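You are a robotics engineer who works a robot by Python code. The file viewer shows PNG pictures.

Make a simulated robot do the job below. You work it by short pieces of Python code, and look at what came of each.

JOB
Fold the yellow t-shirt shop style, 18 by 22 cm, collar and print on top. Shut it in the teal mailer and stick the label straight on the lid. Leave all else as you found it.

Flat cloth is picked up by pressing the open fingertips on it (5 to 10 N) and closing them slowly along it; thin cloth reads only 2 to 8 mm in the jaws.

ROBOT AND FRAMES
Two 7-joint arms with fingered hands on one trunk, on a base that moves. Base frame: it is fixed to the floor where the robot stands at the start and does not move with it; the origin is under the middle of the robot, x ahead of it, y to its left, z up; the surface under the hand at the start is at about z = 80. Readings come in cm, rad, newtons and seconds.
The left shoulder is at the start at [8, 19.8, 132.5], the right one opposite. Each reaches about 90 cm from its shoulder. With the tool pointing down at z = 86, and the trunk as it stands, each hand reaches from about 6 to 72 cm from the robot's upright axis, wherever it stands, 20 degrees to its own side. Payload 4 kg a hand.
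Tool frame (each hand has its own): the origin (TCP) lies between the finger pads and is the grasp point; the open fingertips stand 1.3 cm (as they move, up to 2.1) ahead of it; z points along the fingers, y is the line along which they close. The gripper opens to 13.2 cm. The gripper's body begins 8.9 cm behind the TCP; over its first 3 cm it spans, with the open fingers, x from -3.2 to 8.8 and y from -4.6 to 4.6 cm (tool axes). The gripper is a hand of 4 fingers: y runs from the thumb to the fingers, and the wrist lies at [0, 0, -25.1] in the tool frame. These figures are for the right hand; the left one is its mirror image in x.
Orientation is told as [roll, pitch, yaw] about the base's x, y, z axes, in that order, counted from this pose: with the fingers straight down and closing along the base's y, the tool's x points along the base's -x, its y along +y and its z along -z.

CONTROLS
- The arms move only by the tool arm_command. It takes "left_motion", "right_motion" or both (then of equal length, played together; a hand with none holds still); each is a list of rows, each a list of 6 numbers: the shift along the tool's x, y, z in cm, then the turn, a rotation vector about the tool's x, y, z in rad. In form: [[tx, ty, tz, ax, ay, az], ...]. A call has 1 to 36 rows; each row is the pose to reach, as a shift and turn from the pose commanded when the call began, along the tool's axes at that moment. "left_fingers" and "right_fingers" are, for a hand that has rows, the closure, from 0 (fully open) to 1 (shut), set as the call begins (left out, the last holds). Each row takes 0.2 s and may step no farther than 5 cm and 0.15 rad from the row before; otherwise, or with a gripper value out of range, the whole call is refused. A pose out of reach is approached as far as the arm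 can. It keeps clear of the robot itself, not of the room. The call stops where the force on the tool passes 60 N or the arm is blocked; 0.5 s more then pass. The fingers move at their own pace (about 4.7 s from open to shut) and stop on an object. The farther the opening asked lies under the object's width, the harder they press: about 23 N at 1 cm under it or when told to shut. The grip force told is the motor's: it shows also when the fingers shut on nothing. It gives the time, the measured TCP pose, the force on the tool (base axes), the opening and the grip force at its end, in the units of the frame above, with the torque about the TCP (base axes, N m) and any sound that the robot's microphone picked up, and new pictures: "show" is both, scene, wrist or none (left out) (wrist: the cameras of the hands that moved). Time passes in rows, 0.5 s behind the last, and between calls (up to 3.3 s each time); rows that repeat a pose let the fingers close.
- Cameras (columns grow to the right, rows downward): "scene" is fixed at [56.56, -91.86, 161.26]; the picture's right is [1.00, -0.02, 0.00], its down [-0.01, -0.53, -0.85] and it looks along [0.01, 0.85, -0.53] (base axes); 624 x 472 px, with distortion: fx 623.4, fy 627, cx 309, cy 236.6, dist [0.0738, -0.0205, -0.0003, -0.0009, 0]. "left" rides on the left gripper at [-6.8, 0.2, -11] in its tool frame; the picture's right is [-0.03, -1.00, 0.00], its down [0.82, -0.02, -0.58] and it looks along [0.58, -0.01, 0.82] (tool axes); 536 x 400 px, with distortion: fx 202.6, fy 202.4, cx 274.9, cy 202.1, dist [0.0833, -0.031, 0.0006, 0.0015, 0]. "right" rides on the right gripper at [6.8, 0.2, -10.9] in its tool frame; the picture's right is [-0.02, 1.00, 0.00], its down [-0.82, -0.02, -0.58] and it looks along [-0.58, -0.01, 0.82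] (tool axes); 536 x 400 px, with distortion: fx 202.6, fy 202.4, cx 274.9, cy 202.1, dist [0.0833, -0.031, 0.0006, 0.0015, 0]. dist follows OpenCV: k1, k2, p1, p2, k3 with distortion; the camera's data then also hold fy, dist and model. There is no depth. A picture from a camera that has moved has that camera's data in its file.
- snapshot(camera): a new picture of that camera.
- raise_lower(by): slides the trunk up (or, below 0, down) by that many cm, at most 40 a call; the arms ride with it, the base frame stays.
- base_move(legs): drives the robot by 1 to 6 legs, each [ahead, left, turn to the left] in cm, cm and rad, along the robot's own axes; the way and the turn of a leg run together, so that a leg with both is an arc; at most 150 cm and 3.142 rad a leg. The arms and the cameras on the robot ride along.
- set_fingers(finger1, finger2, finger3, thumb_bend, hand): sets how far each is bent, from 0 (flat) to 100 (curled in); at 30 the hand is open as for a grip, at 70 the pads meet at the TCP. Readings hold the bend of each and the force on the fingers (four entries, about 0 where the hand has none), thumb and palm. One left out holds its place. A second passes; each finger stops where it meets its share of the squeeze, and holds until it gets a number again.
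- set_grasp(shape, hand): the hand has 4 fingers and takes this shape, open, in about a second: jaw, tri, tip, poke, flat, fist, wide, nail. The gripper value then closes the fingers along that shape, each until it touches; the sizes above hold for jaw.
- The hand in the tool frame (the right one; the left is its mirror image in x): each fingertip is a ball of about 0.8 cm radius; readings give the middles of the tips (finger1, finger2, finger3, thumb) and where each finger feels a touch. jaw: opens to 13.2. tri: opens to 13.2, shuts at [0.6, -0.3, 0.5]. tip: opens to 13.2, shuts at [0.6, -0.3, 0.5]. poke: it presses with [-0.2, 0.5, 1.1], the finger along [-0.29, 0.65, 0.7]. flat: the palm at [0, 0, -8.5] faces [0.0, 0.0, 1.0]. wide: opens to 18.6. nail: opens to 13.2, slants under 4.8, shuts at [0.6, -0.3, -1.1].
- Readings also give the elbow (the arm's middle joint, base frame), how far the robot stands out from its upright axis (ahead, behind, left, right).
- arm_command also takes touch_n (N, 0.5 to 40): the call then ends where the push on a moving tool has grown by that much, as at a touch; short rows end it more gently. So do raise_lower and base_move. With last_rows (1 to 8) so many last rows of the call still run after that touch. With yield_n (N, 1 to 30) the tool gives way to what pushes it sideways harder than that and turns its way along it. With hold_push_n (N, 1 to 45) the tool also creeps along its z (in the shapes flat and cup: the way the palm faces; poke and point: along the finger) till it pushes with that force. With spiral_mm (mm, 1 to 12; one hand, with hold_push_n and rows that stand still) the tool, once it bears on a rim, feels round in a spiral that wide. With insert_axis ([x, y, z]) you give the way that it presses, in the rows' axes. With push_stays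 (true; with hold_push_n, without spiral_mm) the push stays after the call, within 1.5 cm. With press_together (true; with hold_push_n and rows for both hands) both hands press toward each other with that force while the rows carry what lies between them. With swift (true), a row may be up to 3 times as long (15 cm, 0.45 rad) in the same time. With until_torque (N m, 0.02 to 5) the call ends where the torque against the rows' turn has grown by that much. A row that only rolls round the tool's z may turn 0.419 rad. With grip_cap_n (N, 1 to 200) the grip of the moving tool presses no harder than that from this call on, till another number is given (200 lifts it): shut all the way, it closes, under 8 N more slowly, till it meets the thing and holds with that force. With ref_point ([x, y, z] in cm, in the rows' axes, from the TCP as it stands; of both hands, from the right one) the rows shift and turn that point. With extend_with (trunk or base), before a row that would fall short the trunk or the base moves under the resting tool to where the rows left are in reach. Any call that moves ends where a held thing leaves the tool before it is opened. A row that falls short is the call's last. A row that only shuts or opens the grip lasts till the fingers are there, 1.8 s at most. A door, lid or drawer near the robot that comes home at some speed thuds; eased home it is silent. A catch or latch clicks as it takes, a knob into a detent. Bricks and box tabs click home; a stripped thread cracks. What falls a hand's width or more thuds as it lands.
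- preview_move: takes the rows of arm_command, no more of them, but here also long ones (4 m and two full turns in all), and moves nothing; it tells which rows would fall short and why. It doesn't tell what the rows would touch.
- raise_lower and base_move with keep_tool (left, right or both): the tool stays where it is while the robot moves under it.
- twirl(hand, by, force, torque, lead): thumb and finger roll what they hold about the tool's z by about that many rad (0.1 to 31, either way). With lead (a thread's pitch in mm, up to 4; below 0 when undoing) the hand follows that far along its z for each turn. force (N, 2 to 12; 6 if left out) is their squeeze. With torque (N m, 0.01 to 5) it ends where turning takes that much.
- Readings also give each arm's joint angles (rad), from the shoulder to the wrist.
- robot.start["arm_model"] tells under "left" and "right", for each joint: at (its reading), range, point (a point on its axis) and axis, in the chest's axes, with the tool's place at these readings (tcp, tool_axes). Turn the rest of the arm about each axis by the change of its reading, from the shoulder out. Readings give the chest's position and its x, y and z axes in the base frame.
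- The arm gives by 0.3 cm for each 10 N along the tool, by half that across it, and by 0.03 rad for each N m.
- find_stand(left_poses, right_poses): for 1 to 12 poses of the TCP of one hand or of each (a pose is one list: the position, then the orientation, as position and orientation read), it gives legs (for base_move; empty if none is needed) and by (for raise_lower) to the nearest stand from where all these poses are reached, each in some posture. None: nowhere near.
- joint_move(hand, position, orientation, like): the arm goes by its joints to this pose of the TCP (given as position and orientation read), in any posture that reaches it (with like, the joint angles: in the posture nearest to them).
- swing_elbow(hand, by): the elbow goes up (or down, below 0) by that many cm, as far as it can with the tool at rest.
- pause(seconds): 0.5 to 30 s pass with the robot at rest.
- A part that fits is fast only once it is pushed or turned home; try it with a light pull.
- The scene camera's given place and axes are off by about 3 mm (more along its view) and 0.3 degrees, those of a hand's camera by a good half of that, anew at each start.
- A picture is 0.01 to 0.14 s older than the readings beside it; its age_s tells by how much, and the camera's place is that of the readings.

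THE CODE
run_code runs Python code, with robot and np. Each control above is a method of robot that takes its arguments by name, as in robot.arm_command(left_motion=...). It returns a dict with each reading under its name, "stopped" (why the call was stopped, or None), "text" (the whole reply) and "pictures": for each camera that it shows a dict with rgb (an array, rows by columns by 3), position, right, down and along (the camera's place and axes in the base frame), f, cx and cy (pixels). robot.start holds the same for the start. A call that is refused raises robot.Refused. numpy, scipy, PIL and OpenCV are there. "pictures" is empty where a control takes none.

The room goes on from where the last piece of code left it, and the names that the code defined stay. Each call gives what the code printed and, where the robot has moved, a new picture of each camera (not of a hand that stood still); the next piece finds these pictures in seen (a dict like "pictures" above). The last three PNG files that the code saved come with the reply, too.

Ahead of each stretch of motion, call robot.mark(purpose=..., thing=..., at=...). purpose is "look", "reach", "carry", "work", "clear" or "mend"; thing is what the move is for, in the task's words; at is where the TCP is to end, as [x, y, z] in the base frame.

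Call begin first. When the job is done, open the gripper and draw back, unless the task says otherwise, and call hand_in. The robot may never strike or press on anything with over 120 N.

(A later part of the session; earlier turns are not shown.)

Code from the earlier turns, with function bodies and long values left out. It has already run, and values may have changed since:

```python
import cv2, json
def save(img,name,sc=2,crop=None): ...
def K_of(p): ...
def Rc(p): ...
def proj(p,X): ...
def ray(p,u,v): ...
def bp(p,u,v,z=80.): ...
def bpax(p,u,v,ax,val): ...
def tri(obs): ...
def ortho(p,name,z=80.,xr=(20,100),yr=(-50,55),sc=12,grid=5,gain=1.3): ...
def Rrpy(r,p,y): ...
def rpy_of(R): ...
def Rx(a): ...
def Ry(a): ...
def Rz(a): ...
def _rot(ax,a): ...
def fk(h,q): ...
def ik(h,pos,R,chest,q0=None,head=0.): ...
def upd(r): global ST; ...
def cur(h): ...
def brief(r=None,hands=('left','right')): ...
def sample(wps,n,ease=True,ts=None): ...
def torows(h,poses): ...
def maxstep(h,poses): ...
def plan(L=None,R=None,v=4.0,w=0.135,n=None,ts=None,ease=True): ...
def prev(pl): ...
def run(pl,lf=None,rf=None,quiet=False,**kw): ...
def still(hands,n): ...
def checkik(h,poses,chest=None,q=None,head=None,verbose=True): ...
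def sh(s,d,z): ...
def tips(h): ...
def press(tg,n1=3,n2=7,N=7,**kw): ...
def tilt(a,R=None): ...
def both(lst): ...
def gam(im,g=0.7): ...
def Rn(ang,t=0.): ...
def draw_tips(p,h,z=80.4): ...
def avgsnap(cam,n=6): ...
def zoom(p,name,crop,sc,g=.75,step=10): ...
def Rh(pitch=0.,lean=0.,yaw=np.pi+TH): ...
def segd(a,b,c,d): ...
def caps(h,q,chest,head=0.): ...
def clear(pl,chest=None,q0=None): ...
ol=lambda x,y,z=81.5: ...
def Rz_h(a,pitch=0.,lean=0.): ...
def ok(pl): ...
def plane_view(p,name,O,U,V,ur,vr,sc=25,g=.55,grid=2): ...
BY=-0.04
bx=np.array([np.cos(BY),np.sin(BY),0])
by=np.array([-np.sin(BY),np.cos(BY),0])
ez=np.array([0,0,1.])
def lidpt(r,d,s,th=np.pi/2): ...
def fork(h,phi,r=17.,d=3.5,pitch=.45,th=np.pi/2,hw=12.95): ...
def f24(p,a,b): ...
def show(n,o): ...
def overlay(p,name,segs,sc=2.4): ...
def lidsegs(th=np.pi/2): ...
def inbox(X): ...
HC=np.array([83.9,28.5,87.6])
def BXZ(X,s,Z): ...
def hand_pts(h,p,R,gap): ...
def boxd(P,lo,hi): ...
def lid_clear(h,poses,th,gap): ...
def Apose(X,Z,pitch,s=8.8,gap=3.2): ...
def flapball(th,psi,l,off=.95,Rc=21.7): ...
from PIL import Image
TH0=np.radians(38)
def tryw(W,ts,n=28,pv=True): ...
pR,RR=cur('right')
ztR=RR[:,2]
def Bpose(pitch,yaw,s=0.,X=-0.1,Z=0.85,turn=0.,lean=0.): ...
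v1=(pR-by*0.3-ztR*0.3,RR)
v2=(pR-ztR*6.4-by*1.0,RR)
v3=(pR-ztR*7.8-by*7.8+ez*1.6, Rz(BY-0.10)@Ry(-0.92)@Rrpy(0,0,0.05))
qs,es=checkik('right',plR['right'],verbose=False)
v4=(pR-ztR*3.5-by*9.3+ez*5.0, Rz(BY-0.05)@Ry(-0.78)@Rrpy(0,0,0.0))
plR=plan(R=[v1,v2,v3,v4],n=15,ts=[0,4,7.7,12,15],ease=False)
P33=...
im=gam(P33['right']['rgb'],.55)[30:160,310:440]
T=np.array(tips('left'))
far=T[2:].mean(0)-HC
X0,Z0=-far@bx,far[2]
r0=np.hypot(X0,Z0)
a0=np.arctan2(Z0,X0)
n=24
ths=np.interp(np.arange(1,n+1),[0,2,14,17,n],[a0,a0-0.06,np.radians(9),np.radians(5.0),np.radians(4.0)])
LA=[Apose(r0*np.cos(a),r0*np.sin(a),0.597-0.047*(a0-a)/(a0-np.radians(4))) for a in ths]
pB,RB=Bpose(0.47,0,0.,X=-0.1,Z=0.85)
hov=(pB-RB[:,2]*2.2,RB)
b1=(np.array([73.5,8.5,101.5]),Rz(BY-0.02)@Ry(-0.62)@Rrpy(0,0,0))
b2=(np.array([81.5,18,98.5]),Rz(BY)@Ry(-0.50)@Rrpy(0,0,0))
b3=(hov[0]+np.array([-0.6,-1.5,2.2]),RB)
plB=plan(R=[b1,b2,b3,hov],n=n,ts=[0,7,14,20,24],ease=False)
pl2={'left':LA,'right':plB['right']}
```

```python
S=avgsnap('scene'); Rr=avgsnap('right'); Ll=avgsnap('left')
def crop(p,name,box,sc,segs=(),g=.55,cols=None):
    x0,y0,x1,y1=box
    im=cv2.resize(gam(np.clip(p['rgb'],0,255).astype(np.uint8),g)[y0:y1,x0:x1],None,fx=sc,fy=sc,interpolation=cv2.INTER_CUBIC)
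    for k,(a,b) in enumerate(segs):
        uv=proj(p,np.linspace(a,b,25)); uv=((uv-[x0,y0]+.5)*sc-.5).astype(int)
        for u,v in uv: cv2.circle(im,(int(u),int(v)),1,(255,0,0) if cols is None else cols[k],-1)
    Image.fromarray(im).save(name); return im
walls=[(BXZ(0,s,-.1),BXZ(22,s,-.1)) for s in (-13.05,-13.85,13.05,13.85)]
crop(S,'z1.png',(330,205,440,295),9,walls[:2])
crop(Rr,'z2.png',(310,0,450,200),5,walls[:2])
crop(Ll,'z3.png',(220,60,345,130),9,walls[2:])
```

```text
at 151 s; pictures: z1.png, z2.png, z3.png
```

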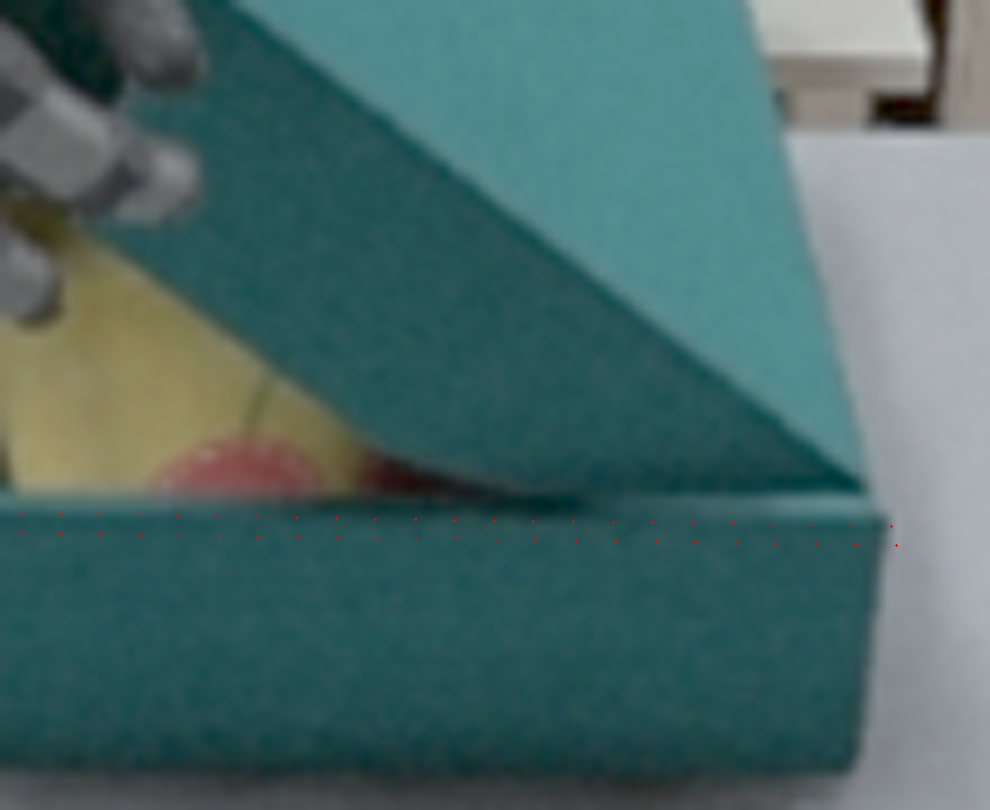

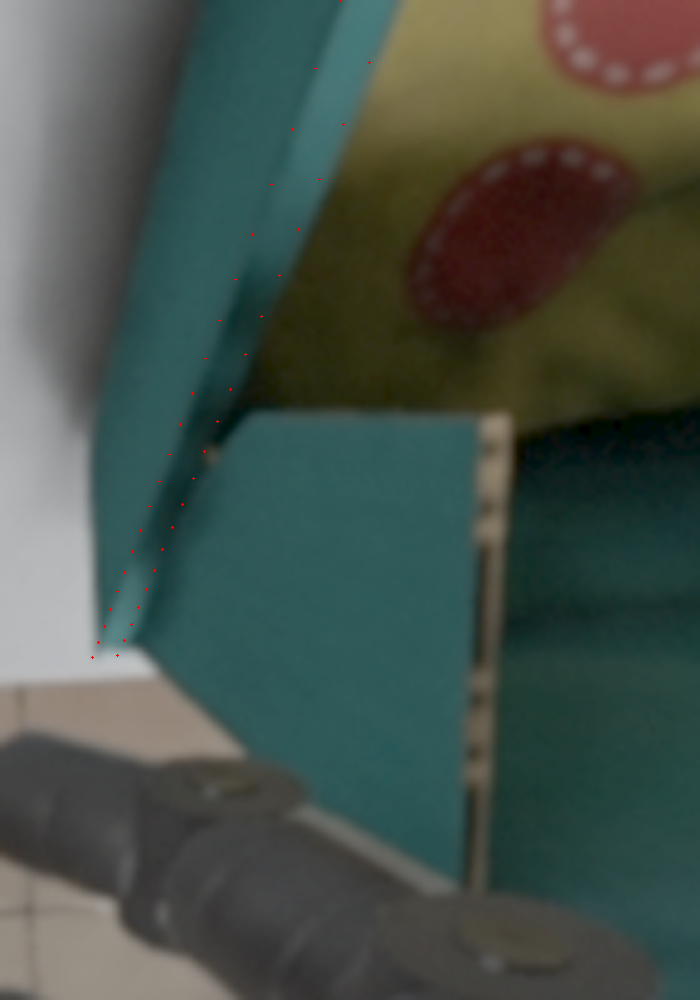

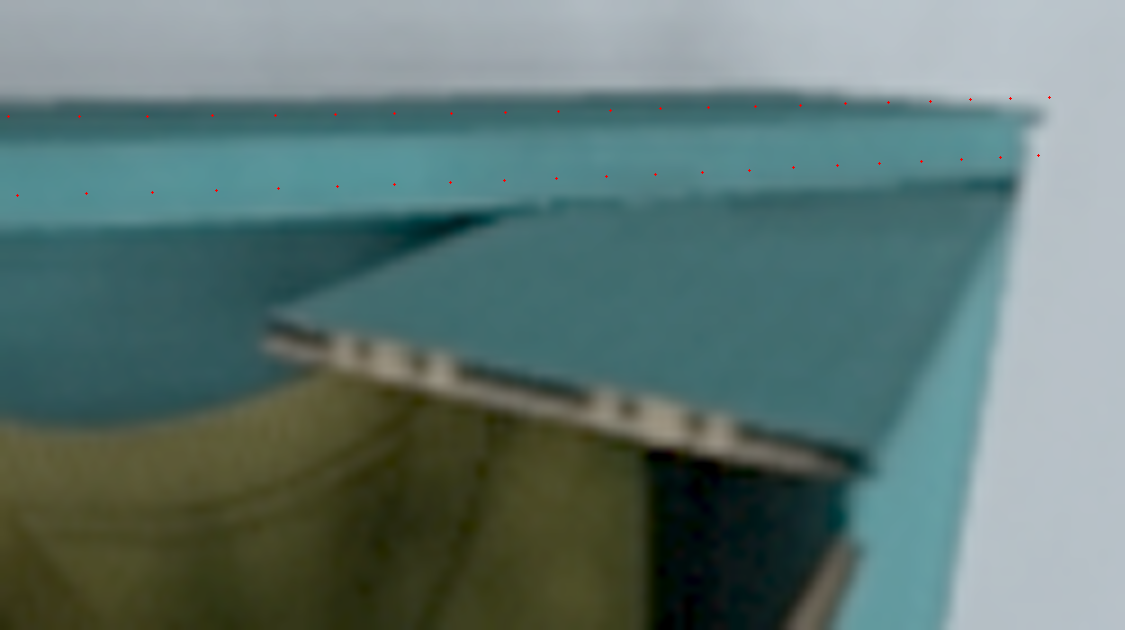

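```python
def onlid(p,u,v,th,d):
    er=-bx*np.cos(th)+ez*np.sin(th); ed=-bx*np.sin(th)-ez*np.cos(th)
    dd=ray(p,u,v); t=(d-(p['position']-HC)@ed)/(dd@ed); X=p['position']+t*dd-HC
    return np.round([X@er,X@ed,X@by],2)
def ons(p,u,v,s,th):
    er=-bx*np.cos(th)+ez*np.sin(th); ed=-bx*np.sin(th)-ez*np.cos(th)
    dd=ray(p,u,v); t=(s-(p['position']-HC)@by)/(dd@by); X=p['position']+t*dd-HC
    return np.round([X@er,X@ed,X@by,-X@bx,X[2]],2)
th=np.radians(39.5)
f=lambda a,b:(310+a/5-.5,b/5-.5)
for nm,(a,b) in dict(front=(480,415),corner=(245,413),speck=(214,455),hinge=(137,642)).items():
    print(nm,[ons(Rr,*f(a,b),s,th) for s in (-12.6,-12.9,-13.2)])
f=lambda a,b:(220+a/9-.5,60+b/9-.5)
for nm,(a,b) in dict(front=(272,316),top=(865,455),meet=(505,210),hinge=(1015,188)).items():
    print(nm,[ons(Ll,*f(a,b),s,th) for s in (12.3,12.6,12.9)])
print(Rr['position'],Ll['position'])
```

```text
front [array([ 18.39,   6.5 , -12.6 ,  18.32,   6.68]), array([ 19.01,   6.52, -12.9 ,  18.82,   7.06]), array([ 19.63,   6.53, -13.2 ,  19.31,   7.45])]
corner [array([  8.11,   6.63, -12.6 ,  10.47,   0.04]), array([  9.11,   6.64, -12.9 ,  11.25,   0.67]), array([ 10.11,   6.65, -13.2 ,  12.03,   1.3 ])]
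speck [array([  6.15,   5.79, -12.6 ,   8.43,  -0.56]), array([  7.22,   5.84, -12.9 ,   9.29,   0.09]), array([  8.3 ,   5.88, -13.2 ,  10.14,   0.74])]
hinge [array([  0.32,   0.55, -12.6 ,   0.6 ,  -0.22]), array([  1.61,   0.79, -12.9 ,   1.75,   0.41]), array([  2.9 ,   1.03, -13.2 ,   2.89,   1.05])]
front [array([16.04,  7.62, 12.3 , 17.22,  4.32]), array([17.98,  6.82, 12.6 , 18.22,  6.17]), array([19.93,  6.02, 12.9 , 19.21,  8.03])]
top [array([20.62,  0.25, 12.3 , 16.07, 12.92]), array([22.16,  0.1 , 12.6 , 17.17, 14.02]), array([23.71, -0.05, 12.9 , 18.26, 15.12])]
meet [array([ 4.41,  8.21, 12.3 ,  8.63, -3.53]), array([ 7.38,  7.36, 12.6 , 10.38, -0.98]), array([10.35,  6.51, 12.9 , 12.13,  1.56])]
hinge [array([-3.46,  0.55, 12.3 , -2.32, -2.62]), array([ 0.2 ,  0.37, 12.6 ,  0.39, -0.16]), array([ 3.86,  0.19, 12.9 ,  3.11,  2.31])]
[ 51.51   9.07 104.58] [ 56.02  45.34 113.02]
at 151 s; pictures: none, as the robot has not moved
```

```python
robot.mark(purpose='work',thing='lid of the teal mailer',at=list(map(float,LA[-1][0])))
if ok(pl2):
    r=run(pl2,rf=0.0,show='both')
    P34=r['pictures']
    th=np.radians(2)
    segs=lidsegs(th)+[(lidpt(28.3,0,-12.4,th),lidpt(28.3,0,12.4,th))]
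    overlay(P34['left'],'o_left.png',segs); overlay(P34['right'],'o_right.png',segs); overlay(P34['scene'],'o_scene.png',segs)
```

```text
24 rows: every row is in reach
left fingertips at the last pose, as now bent (base frame): [[53.8, 40.4, 86.9], [53.7, 36.8, 86.9], [57.8, 36.6, 89.3], [58.0, 40.2, 89.5]]
right fingertips at the last pose, as now bent (base frame): [[83.0, 31.0, 90.5], [86.2, 30.9, 92.1], [86.0, 26.1, 92.1], [82.8, 26.2, 90.4]]
t 156.8 stopped None base [9.46, 27.2, -0.001] chest [9.45, 27.12, 132.29]
  left [55.52, 38.53, 88.61] [-0.555, -0.003, 1.525] F [3.0, 1.3, -0.4] gap 3.26 grip 0.0 ff [0.0, 0.0, 0.9, 0.0, 0.0, 0.1]
  right [84.29, 28.58, 91.75] [0.002, -0.471, -0.042] F [0.5, -0.4, 0.6] gap 13.19 grip 0.0 ff [0.0, 0.0, 0.0, 0.0, 0.1, 0.0]
at 157 s; pictures: scene, right, left, o_left.png, o_right.png, o_scene.png
```

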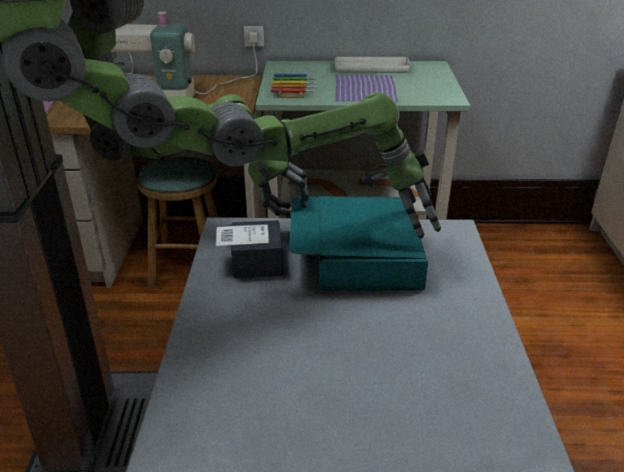

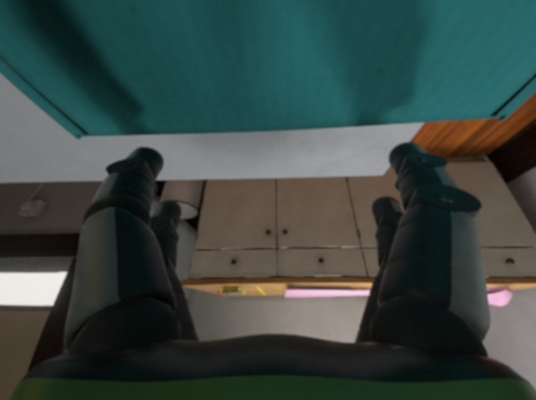

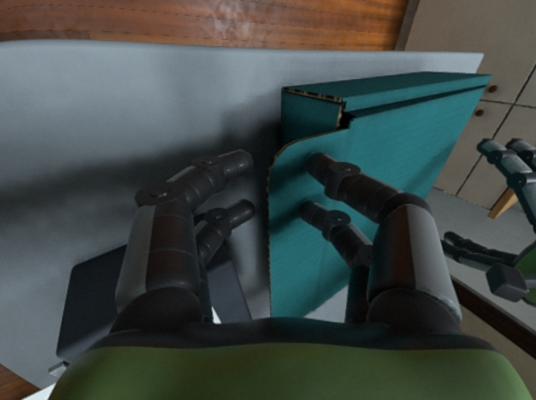

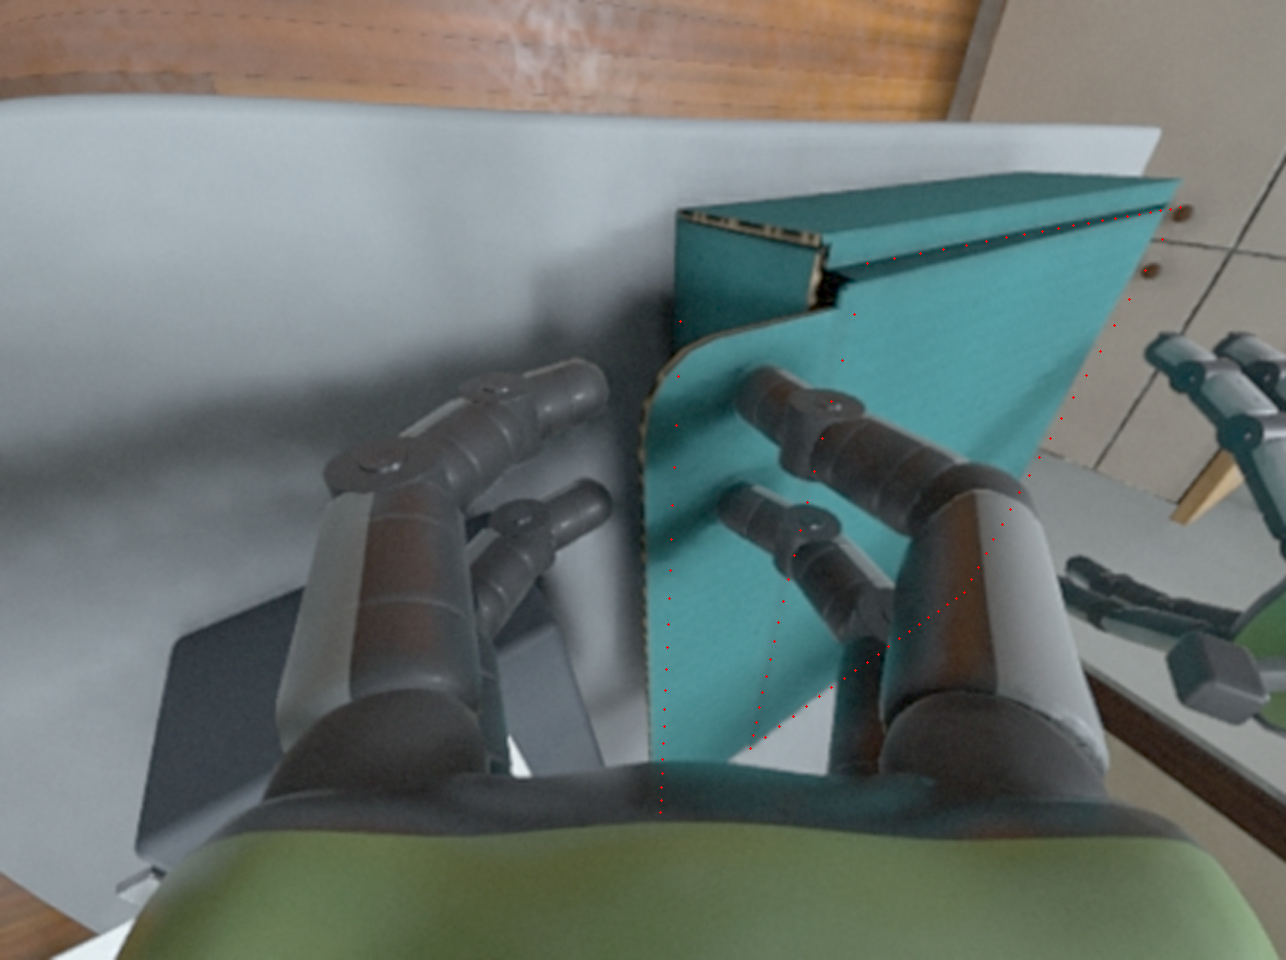

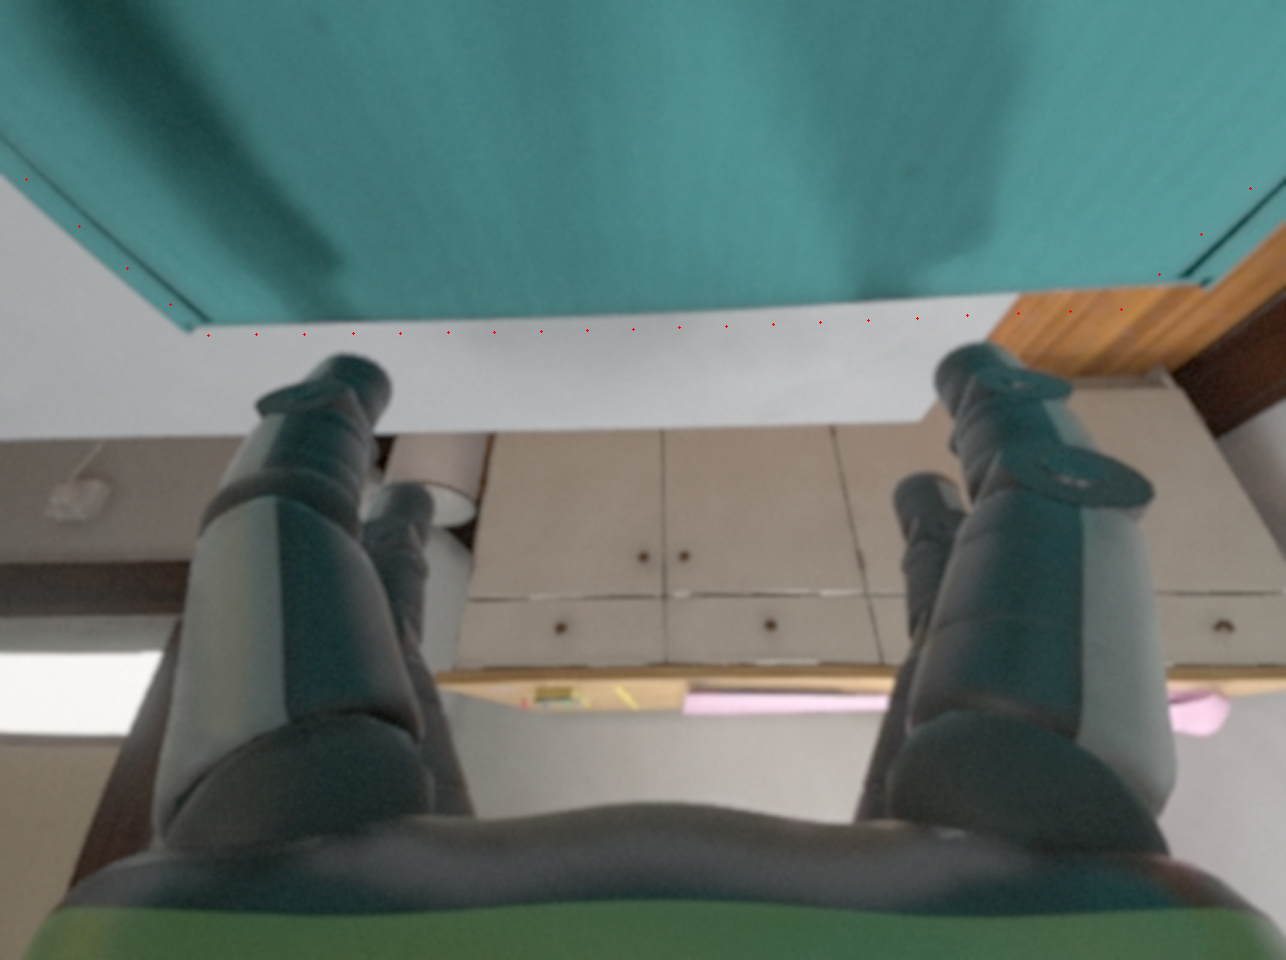

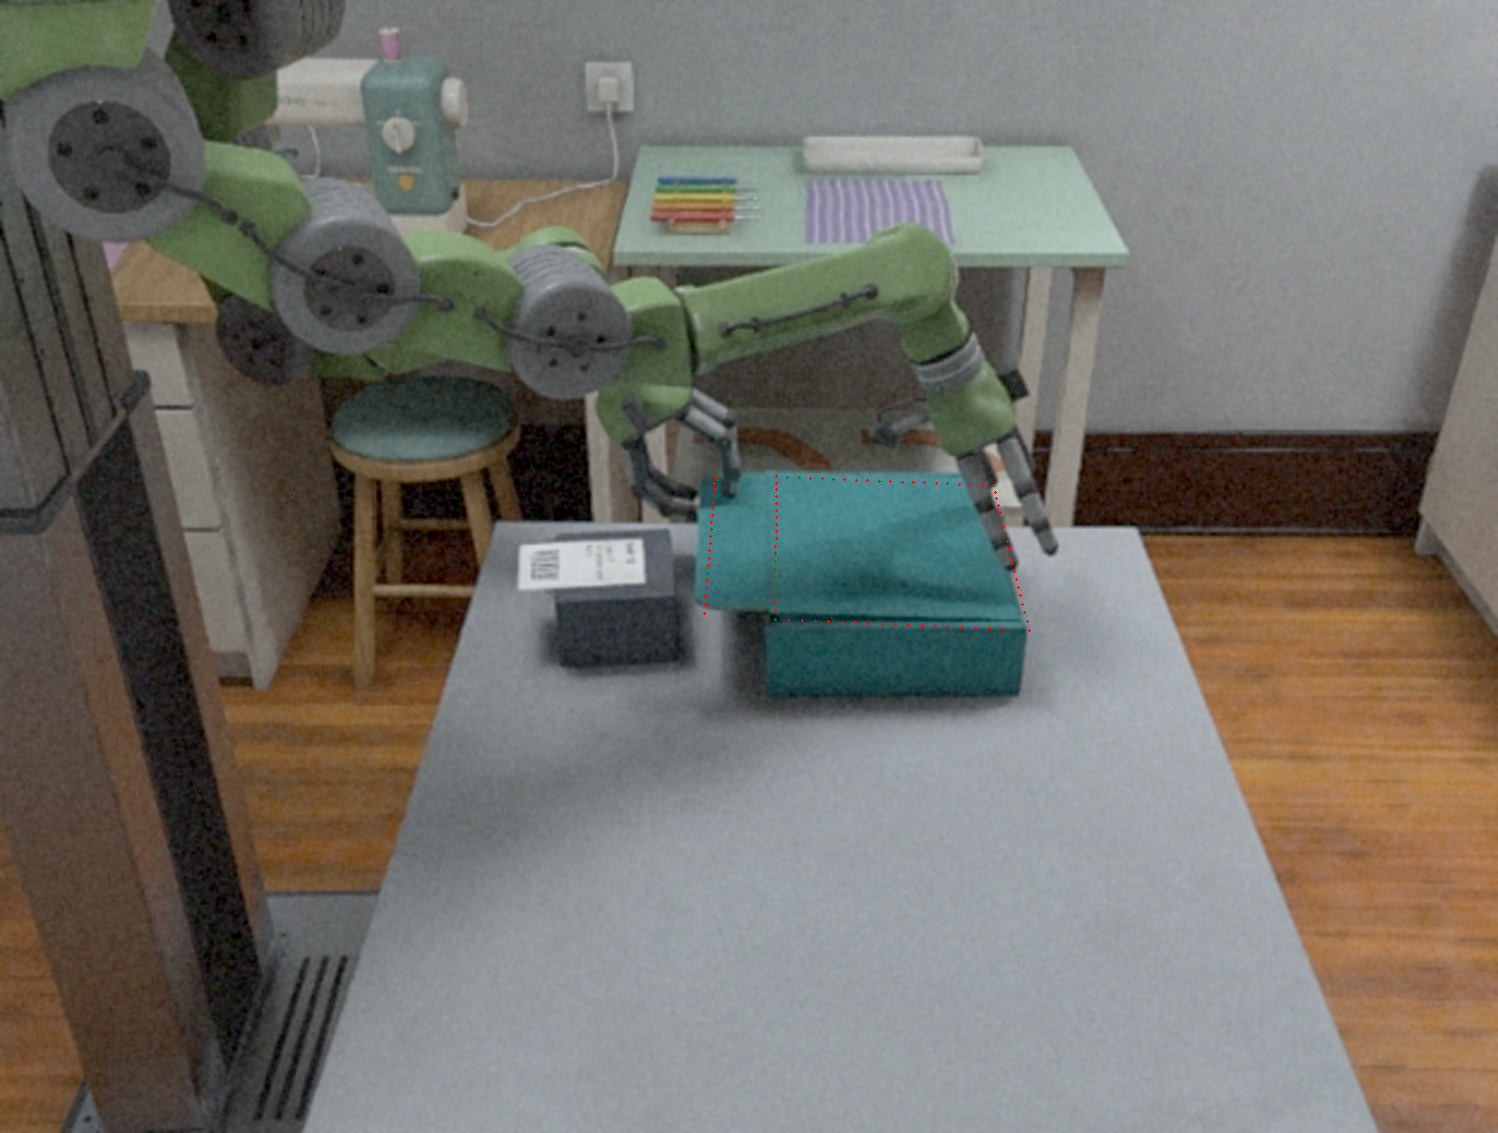

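```python
Rr=avgsnap('right'); Ll=avgsnap('left')
zl=zoom(Ll,'z1.png',(255,60,385,190),8)
zl2=zoom(Ll,'z2.png',(410,55,510,115),9)
a=cv2.resize(gam(Rr['rgb'],.75)[110:150,60:110],None,fx=10,fy=10,interpolation=cv2.INTER_CUBIC)
b=cv2.resize(gam(Rr['rgb'],.75)[95:135,475:525],None,fx=10,fy=10,interpolation=cv2.INTER_CUBIC)
Image.fromarray(np.hstack([a,b])).save('z3.png')
print(Rr['position'],Ll['position'])
```

```text
[73.29 29.16 98.45] [49.98 45.62 97.77]
at 157 s; pictures: z1.png, z2.png, z3.png
```

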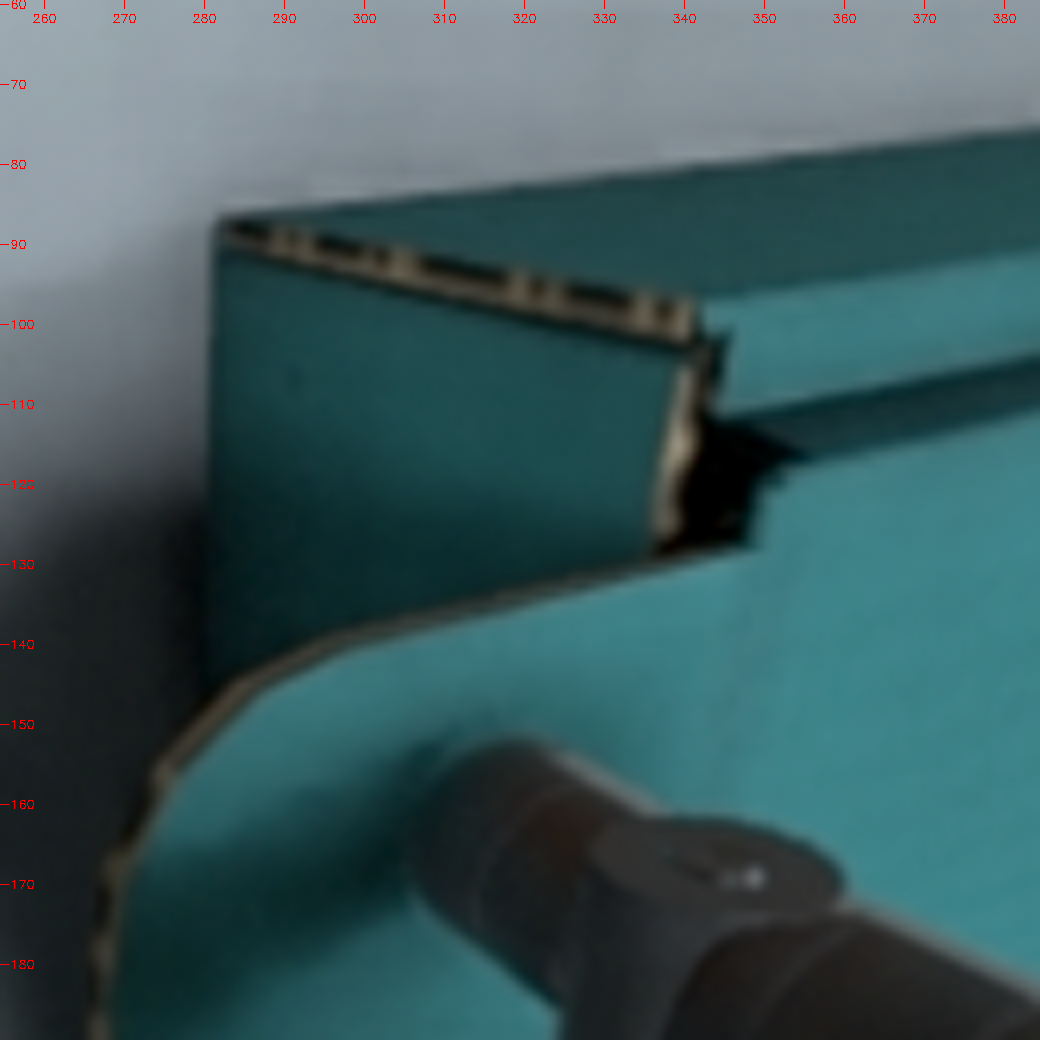

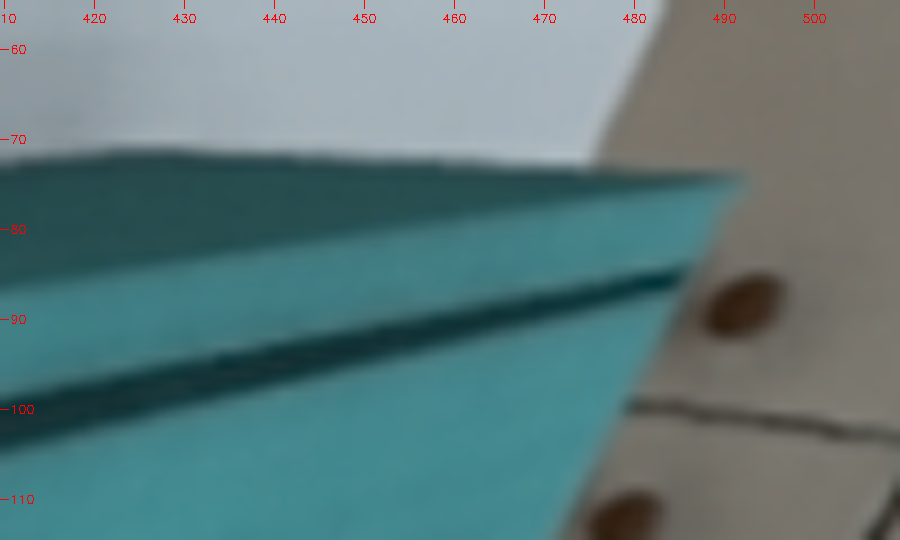

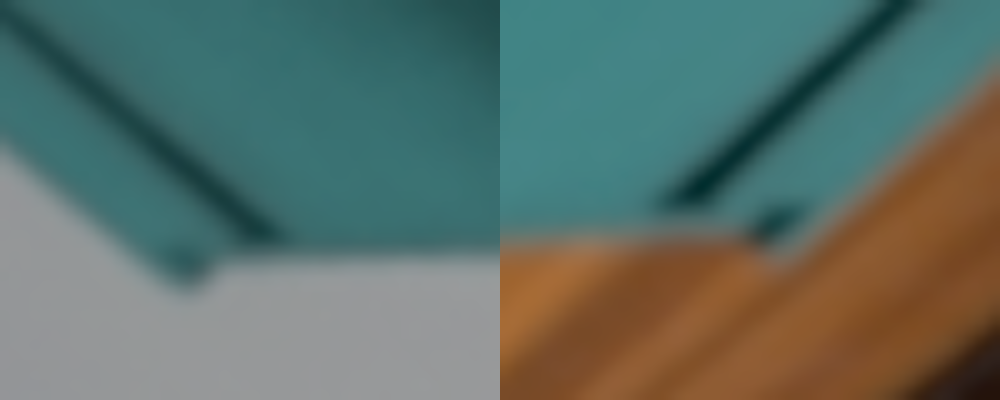

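```python
def XsZ(P): D=np.array(P)-HC; return np.round([-D@bx,D@by,D[2]],2)
rr=(Rr,60+180/10-.5,110+293/10-.5); rl=(Rr,475+285/10-.5,95+272/10-.5)
for z in (87.3,87.5,87.7):
    A=bp(*rr,z); B=bp(*rl,z); print(z,A,B,'w',np.linalg.norm(A-B),'yaw',np.arctan2(-(B-A)[0],(B-A)[1]),XsZ(A),XsZ(B))
    e1=bp(Rr,60+280/10-.5,110+252/10-.5,z+.1); e2=bp(Rr,475+150/10-.5,95+232/10-.5,z+.1); print('   lid rear edge',XsZ(e1),XsZ(e2))
X,e=tri([rl,zl2(750,175)]); print('rear-left tri',X,e,XsZ(X))
print('front-left bottom',XsZ(bp(*zl(218,215),80)),'rear-left bottom',XsZ(bp(*zl2(135,148),80)))
for z in (87.3,87.5,87.7):
    print(z,'front-left top',XsZ(bp(*zl(695,298),z)),'rear-left top',XsZ(bp(*zl2(750,175),z)),'front wall top outer',XsZ(bp(*zl(648,550),z)),'inner',XsZ(bp(*zl(684,530),z)))
T=np.array(tips('left')); print([XsZ(t) for t in T])
for z in (88.4,88.6,88.8):
    print(z,'lid corner',XsZ(bp(*zl(762,487),z)),'flap root',XsZ(bp(*zl(750,548),z)),'flap tip edge',XsZ(bp(*zl(108,1030),z+.2)))
```

```text
87.3 [83.57 14.63 87.3 ] [84.32 43.7  87.3 ] w 29.078393482144545 yaw -0.025890271315908018 [ -0.22 -13.87  -0.3 ] [ 0.19 15.2  -0.3 ]
   lid rear edge [  0.23 -12.76  -0.2 ] [ 0.65 13.9  -0.2 ]
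87.5 [83.38 14.89 87.5 ] [84.12 43.44 87.5 ] w 28.556807948832528 yaw -0.025890271315907553 [ -0.03 -13.62  -0.1 ] [ 0.38 14.93 -0.1 ]
   lid rear edge [  0.42 -12.53   0.  ] [ 0.83 13.65  0.  ]
87.7 [83.2  15.15 87.7 ] [83.92 43.18 87.7 ] w 28.035222415520504 yaw -0.025890271315907584 [  0.17 -13.37   0.1 ] [ 0.56 14.66  0.1 ]
   lid rear edge [  0.61 -12.29   0.2 ] [ 1.01 13.4   0.2 ]
rear-left tri [83.63 42.78 87.67] [0.2799688840614525, 0.27996888406143616] [ 0.84 14.26  0.07]
front-left bottom [22.81 13.48 -7.6 ] rear-left bottom [ 0.14 14.   -7.6 ]
87.3 front-left top [22.96 13.6  -0.3 ] rear-left top [ 0.48 14.11 -0.3 ] front wall top outer [22.93 11.64 -0.3 ] inner [22.52 11.75 -0.3 ]
87.5 front-left top [23.19 13.65 -0.1 ] rear-left top [ 1.13 14.14 -0.1 ] front wall top outer [23.15 11.71 -0.1 ] inner [22.75 11.83 -0.1 ]
87.7 front-left top [23.41 13.69  0.1 ] rear-left top [ 1.78 14.18  0.1 ] front wall top outer [23.37 11.79  0.1 ] inner [22.98 11.9   0.1 ]
[array([30.45, 10.67, -0.75]), array([30.5 ,  7.12, -0.74]), array([26.66,  7.09,  1.77]), array([26.4 , 10.7 ,  1.91])]
88.4 lid corner [22.98 12.39  0.8 ] flap root [22.95 11.91  0.8 ] flap tip edge [29.25  9.27  1.  ]
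88.6 lid corner [23.23 12.46  1.  ] flap root [23.2  11.99  1.  ] flap tip edge [29.37  9.41  1.2 ]
88.8 lid corner [23.47 12.54  1.2 ] flap root [23.45 12.08  1.2 ] flap tip edge [29.49  9.55  1.4 ]
at 157 s; pictures: none, as the robot has not moved
```

```python
HC=HC-1.0*bx+0.25*by+0.15*ez
BY=-0.028; bx=np.array([np.cos(BY),np.sin(BY),0]); by=np.array([-np.sin(BY),np.cos(BY),0])
print(HC,[XsZ(t) for t in tips('right')],[XsZ(t) for t in tips('left')])
pB,RB=Bpose(0.47,0,0.,X=0.05,Z=0.2)
print(pB,cur('right')[0])
plB=plan(R=[(pB+ez*1.1,RB),(pB,RB)],n=9,ts=[0,3.5,9],ease=False)
robot.mark(purpose='work',thing='teal mailer, held down at its hinge',at=list(map(float,pB+ez*.5)))
r=run(plB,touch_n=7,show='wrist')
print([XsZ(t) for t in tips('right')])
```

```text
[82.91 28.79 87.75] [array([-0.11,  7.19,  2.81]), array([-3.37,  7.19,  4.32]), array([-3.15, -7.59,  4.24]), array([ 0.21, -7.59,  2.67])] [array([29.33, 10.77, -0.9 ]), array([29.41,  7.23, -0.89]), array([25.57,  7.15,  1.62]), array([25.27, 10.75,  1.76])]
[84.24 28.75 89.21] [84.29 28.58 91.75]
t 159.3 stopped stopped in row 9 (right hand): the force on the tool changed by as much as was asked; the commanded pose now lies on the row's line, as far along as the tool got base [9.46, 27.2, -0.001] chest [9.42, 27.13, 132.29]
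  right [84.32, 28.73, 89.66] [-0.002, -0.468, -0.025] F [-1.2, 0.2, 3.6] gap 13.16 grip 0.0 ff [1.1, 0.1, 0.0, 0.0, 1.6, 0.0]
[array([-0.02,  7.31,  0.7 ]), array([-3.28,  7.37,  2.2 ]), array([-3.29, -7.41,  2.17]), array([ 0.12, -7.5 ,  0.63])]
at 159 s; pictures: scene, right
```

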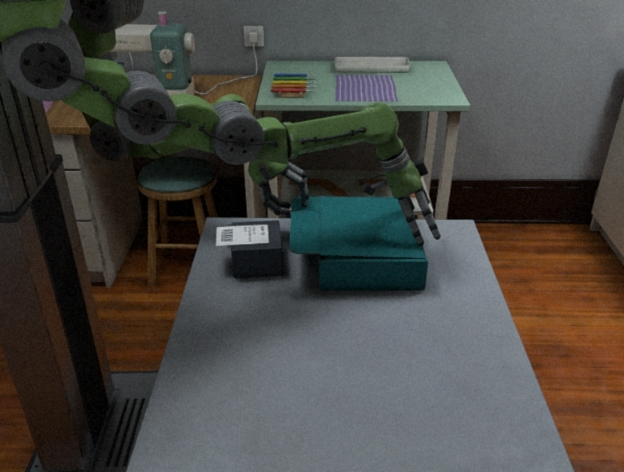

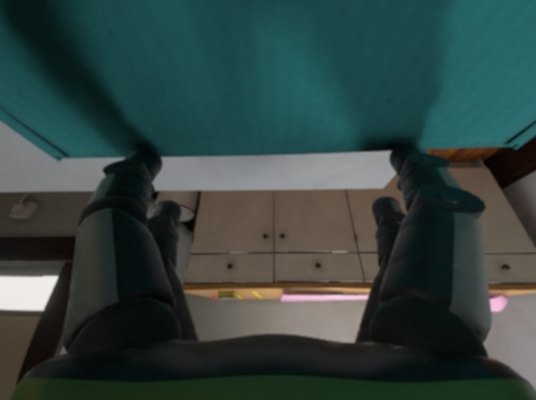

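```python
Rr=avgsnap('right'); Ll=avgsnap('left')
a=cv2.resize(gam(Rr['rgb'],.55)[125:195,100:190],None,fx=7,fy=7,interpolation=cv2.INTER_CUBIC)
b=cv2.resize(gam(Rr['rgb'],.55)[120:190,360:450],None,fx=7,fy=7,interpolation=cv2.INTER_CUBIC)
Image.fromarray(np.hstack([a,b])).save('z1.png')
zoom(Ll,'z2.png',(400,60,536,260),5)
for u,v in ((180,155.5),(270,153.5),(360,151)): print([XsZ(bp(Rr,u,v,z)) for z in (87.6,87.7,87.8)])
g=gam(Rr['rgb'],1)[:,:,0].astype(float)
for u in (180,270,360): print(u,g[146:160,u].round())
RC=21.95
def ballpath(keys,l0=5.0,p0=0.555):
    out=[]
    for th,psi,p in keys:
        l=l0-0.8*(np.radians(psi-th)-(p-p0))
        X,Z=flapball(th,psi,l,off=.85,Rc=RC); out.append((X,Z,p))
        tipX,tipZ=flapball(th,psi,6.35,off=-.2,Rc=RC)
        a=np.radians(th-psi); c=np.array([RC*np.cos(np.radians(th)),RC*np.sin(np.radians(th))]); w=np.array([22.35,-.15])-c
        print(f'th {th} psi {psi} l {l:.2f} ball {X:.2f} {Z:.2f} tip {tipX:.2f} {tipZ:.2f} anvil gap {-(w@np.array([-np.sin(a),np.cos(a)]))-.2:.2f} at l {w@np.array([np.cos(a),np.sin(a)]):.1f}')
    return out
K=[(0.8,0,.555),(0.9,15,.555),(1.1,30,.555),(1.6,45,.555),(2.6,58,.57),(4.6,69,.61),(8,79,.67),(12,87,.73),(16,94,.79),(19,101,.83),(20,108,.85)]
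bpth=ballpath(K)
```

```text
[array([-0.42, -6.01, -0.15]), array([-0.3 , -5.94, -0.05]), array([-0.19, -5.88,  0.05])]
[array([-0.36, -0.32, -0.15]), array([-0.24, -0.32, -0.05]), array([-0.13, -0.32,  0.05])]
[array([-0.37,  5.28, -0.15]), array([-0.26,  5.22, -0.05]), array([-0.14,  5.16,  0.05])]
180 [ 27.  26.  26.  26.  27.  27.  27.  27.  29.  42.  82. 120. 136. 137.]
270 [ 29.  29.  30.  30.  30.  31.  33.  43.  68.  99. 121. 128. 129. 131.]
360 [ 17.  18.  18.  18.  33.  78. 124. 146. 150. 151. 151. 152. 153. 153.]
th 0.8 psi 0 l 5.01 ball 26.95 1.23 tip 28.30 0.20 anvil gap 0.26 at l 0.4
th 0.9 psi 15 l 4.80 ball 26.81 -0.00 tip 28.06 -1.40 anvil gap 0.18 at l 0.5
th 1.1 psi 30 l 4.60 ball 26.38 -1.06 tip 27.41 -2.82 anvil gap 0.10 at l 0.6
th 1.6 psi 45 l 4.39 ball 25.72 -1.79 tip 26.42 -3.90 anvil gap 0.07 at l 0.8
th 2.6 psi 58 l 4.24 ball 25.03 -2.01 tip 25.37 -4.34 anvil gap 0.10 at l 1.2
th 4.6 psi 69 l 4.14 ball 24.44 -1.61 tip 24.44 -4.05 anvil gap 0.20 at l 1.9
th 8 psi 79 l 4.10 ball 23.88 -0.55 tip 23.61 -3.01 anvil gap 0.26 at l 3.2
th 12 psi 87 l 4.09 ball 23.35 0.83 tip 22.92 -1.62 anvil gap 0.17 at l 4.8
th 16 psi 94 l 4.10 ball 22.78 2.22 tip 22.22 -0.20 anvil gap -0.13 at l 6.3
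th 19 psi 101 l 4.08 ball 22.16 3.23 tip 21.44 0.83 anvil gap -0.76 at l 7.4
th 20 psi 108 l 4.01 ball 21.62 3.53 tip 20.65 1.15 anvil gap -1.66 at l 7.7
at 159 s; pictures: z1.png, z2.png
```

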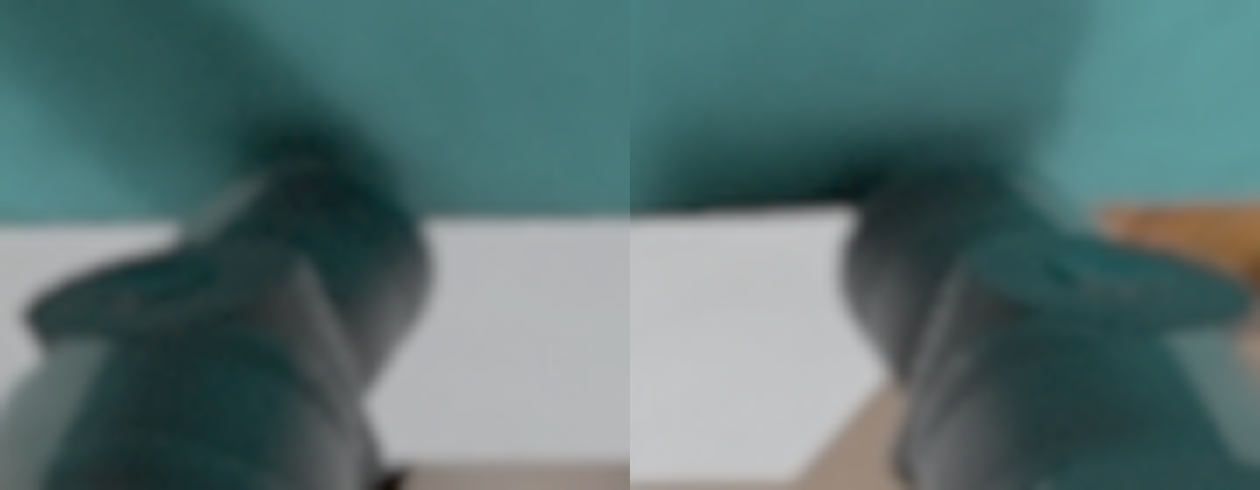

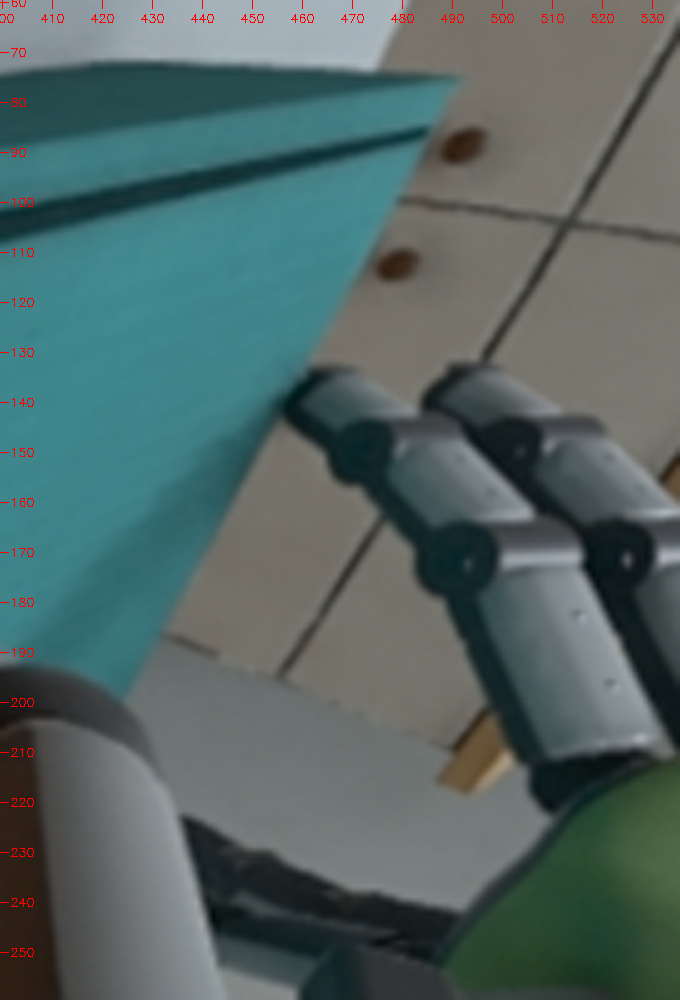

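```python
SA=8.1
W=[Apose(26.9,1.5,.555,s=SA)]+[Apose(X,Z,p,s=SA) for X,Z,p in bpth[1:7]]
n=19
plA=plan(L=W,n=n,ts=[0,3.5,6.5,9,11.3,13.6,16,19],ease=False)
pb,Rb=cur('right')
plA['right']=[(pb-ez*0.25*min(1,(i+1)/2),Rb) for i in range(n)]
Q=clear(plA)
robot.mark(purpose='work',thing='tuck flap of the teal mailer',at=list(map(float,W[-1][0])))
def flapsegs(th,psi,ss=(12.2,)):
    th_,a=np.radians(th),np.radians(th-psi); c=np.array([RC*np.cos(th_),RC*np.sin(th_)]); t=c+6.35*np.array([np.cos(a),np.sin(a)])
    o=[]
    for s in ss: o+=[(BXZ(0,s,0),BXZ(c[0],s,c[1])),(BXZ(c[0],s,c[1]),BXZ(t[0],s,t[1]))]
    return o+[(BXZ(c[0],-12.2,c[1]),BXZ(c[0],12.2,c[1])),(BXZ(t[0],-10,t[1]),BXZ(t[0],10,t[1])),(BXZ(22.35,-13.5,-.15),BXZ(22.35,13.5,-.15))]
if ok(plA):
    r=run(plA,show='both'); P35=r['pictures']
    print([XsZ(t) for t in tips('right')],[XsZ(t) for t in tips('left')])
    crop(P35['left'],'o_left.png',(200,30,536,330),3.5,flapsegs(8,79)); crop(P35['scene'],'o_scene.png',(260,160,450,300),6,flapsegs(8,79,(-12.2,)))
```

```text
left err [0. 0. 0. 0. 0. 0. 0. 0. 0. 0. 0. 0. 0. 0. 0. 0. 0. 0. 0.] qend [-0.35 -0.55  0.58  1.81  2.52  1.42 -0.07]
right err [0. 0. 0. 0. 0. 0. 0. 0. 0. 0. 0. 0. 0. 0. 0. 0. 0. 0. 0.] qend [-0.37  0.94 -0.    0.63  2.57  1.35  1.63]
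clear [ 9.6  9.6  9.6  9.6  9.7  9.9 10.  10.  10.1 10.  10.  10.   9.9 10.  10.  10.1 10.2 10.3 10.3]
19 rows: every row is in reach
left fingertips at the last pose, as now bent (base frame): [[55.7, 39.4, 84.1], [55.5, 35.8, 84.2], [59.3, 35.7, 87.2], [59.4, 39.3, 87.2]]
right fingertips at the last pose, as now bent (base frame): [[83.1, 36.3, 88.1], [86.3, 36.1, 89.6], [85.9, 21.3, 89.6], [82.6, 21.3, 88.1]]
t 163.5 stopped None base [9.46, 27.2, -0.001] chest [9.32, 27.11, 132.29]
  left [56.92, 37.62, 86.2] [-0.668, 0.0, 1.541] F [-1.6, 0.4, 1.8] gap 3.16 grip 0.0 ff [0.0, 0.0, 3.7, 0.1, 0.1, 0.0]
  right [84.27, 28.67, 89.67] [0.002, -0.471, -0.025] F [0.4, 0.2, 4.7] gap 13.09 grip 0.1 ff [2.1, 0.0, 0.1, 0.1, 2.5, 0.1]
[array([0.04, 7.26, 0.73]), array([-3.22,  7.32,  2.24]), array([-3.25, -7.46,  2.16]), array([-0.01, -7.53,  0.62])] [array([27.72,  9.87, -3.5 ]), array([27.75,  6.32, -3.48]), array([23.92,  6.31, -0.49]), array([23.87,  9.83, -0.46])]
at 163 s; pictures: scene, left, o_left.png, o_scene.png
```

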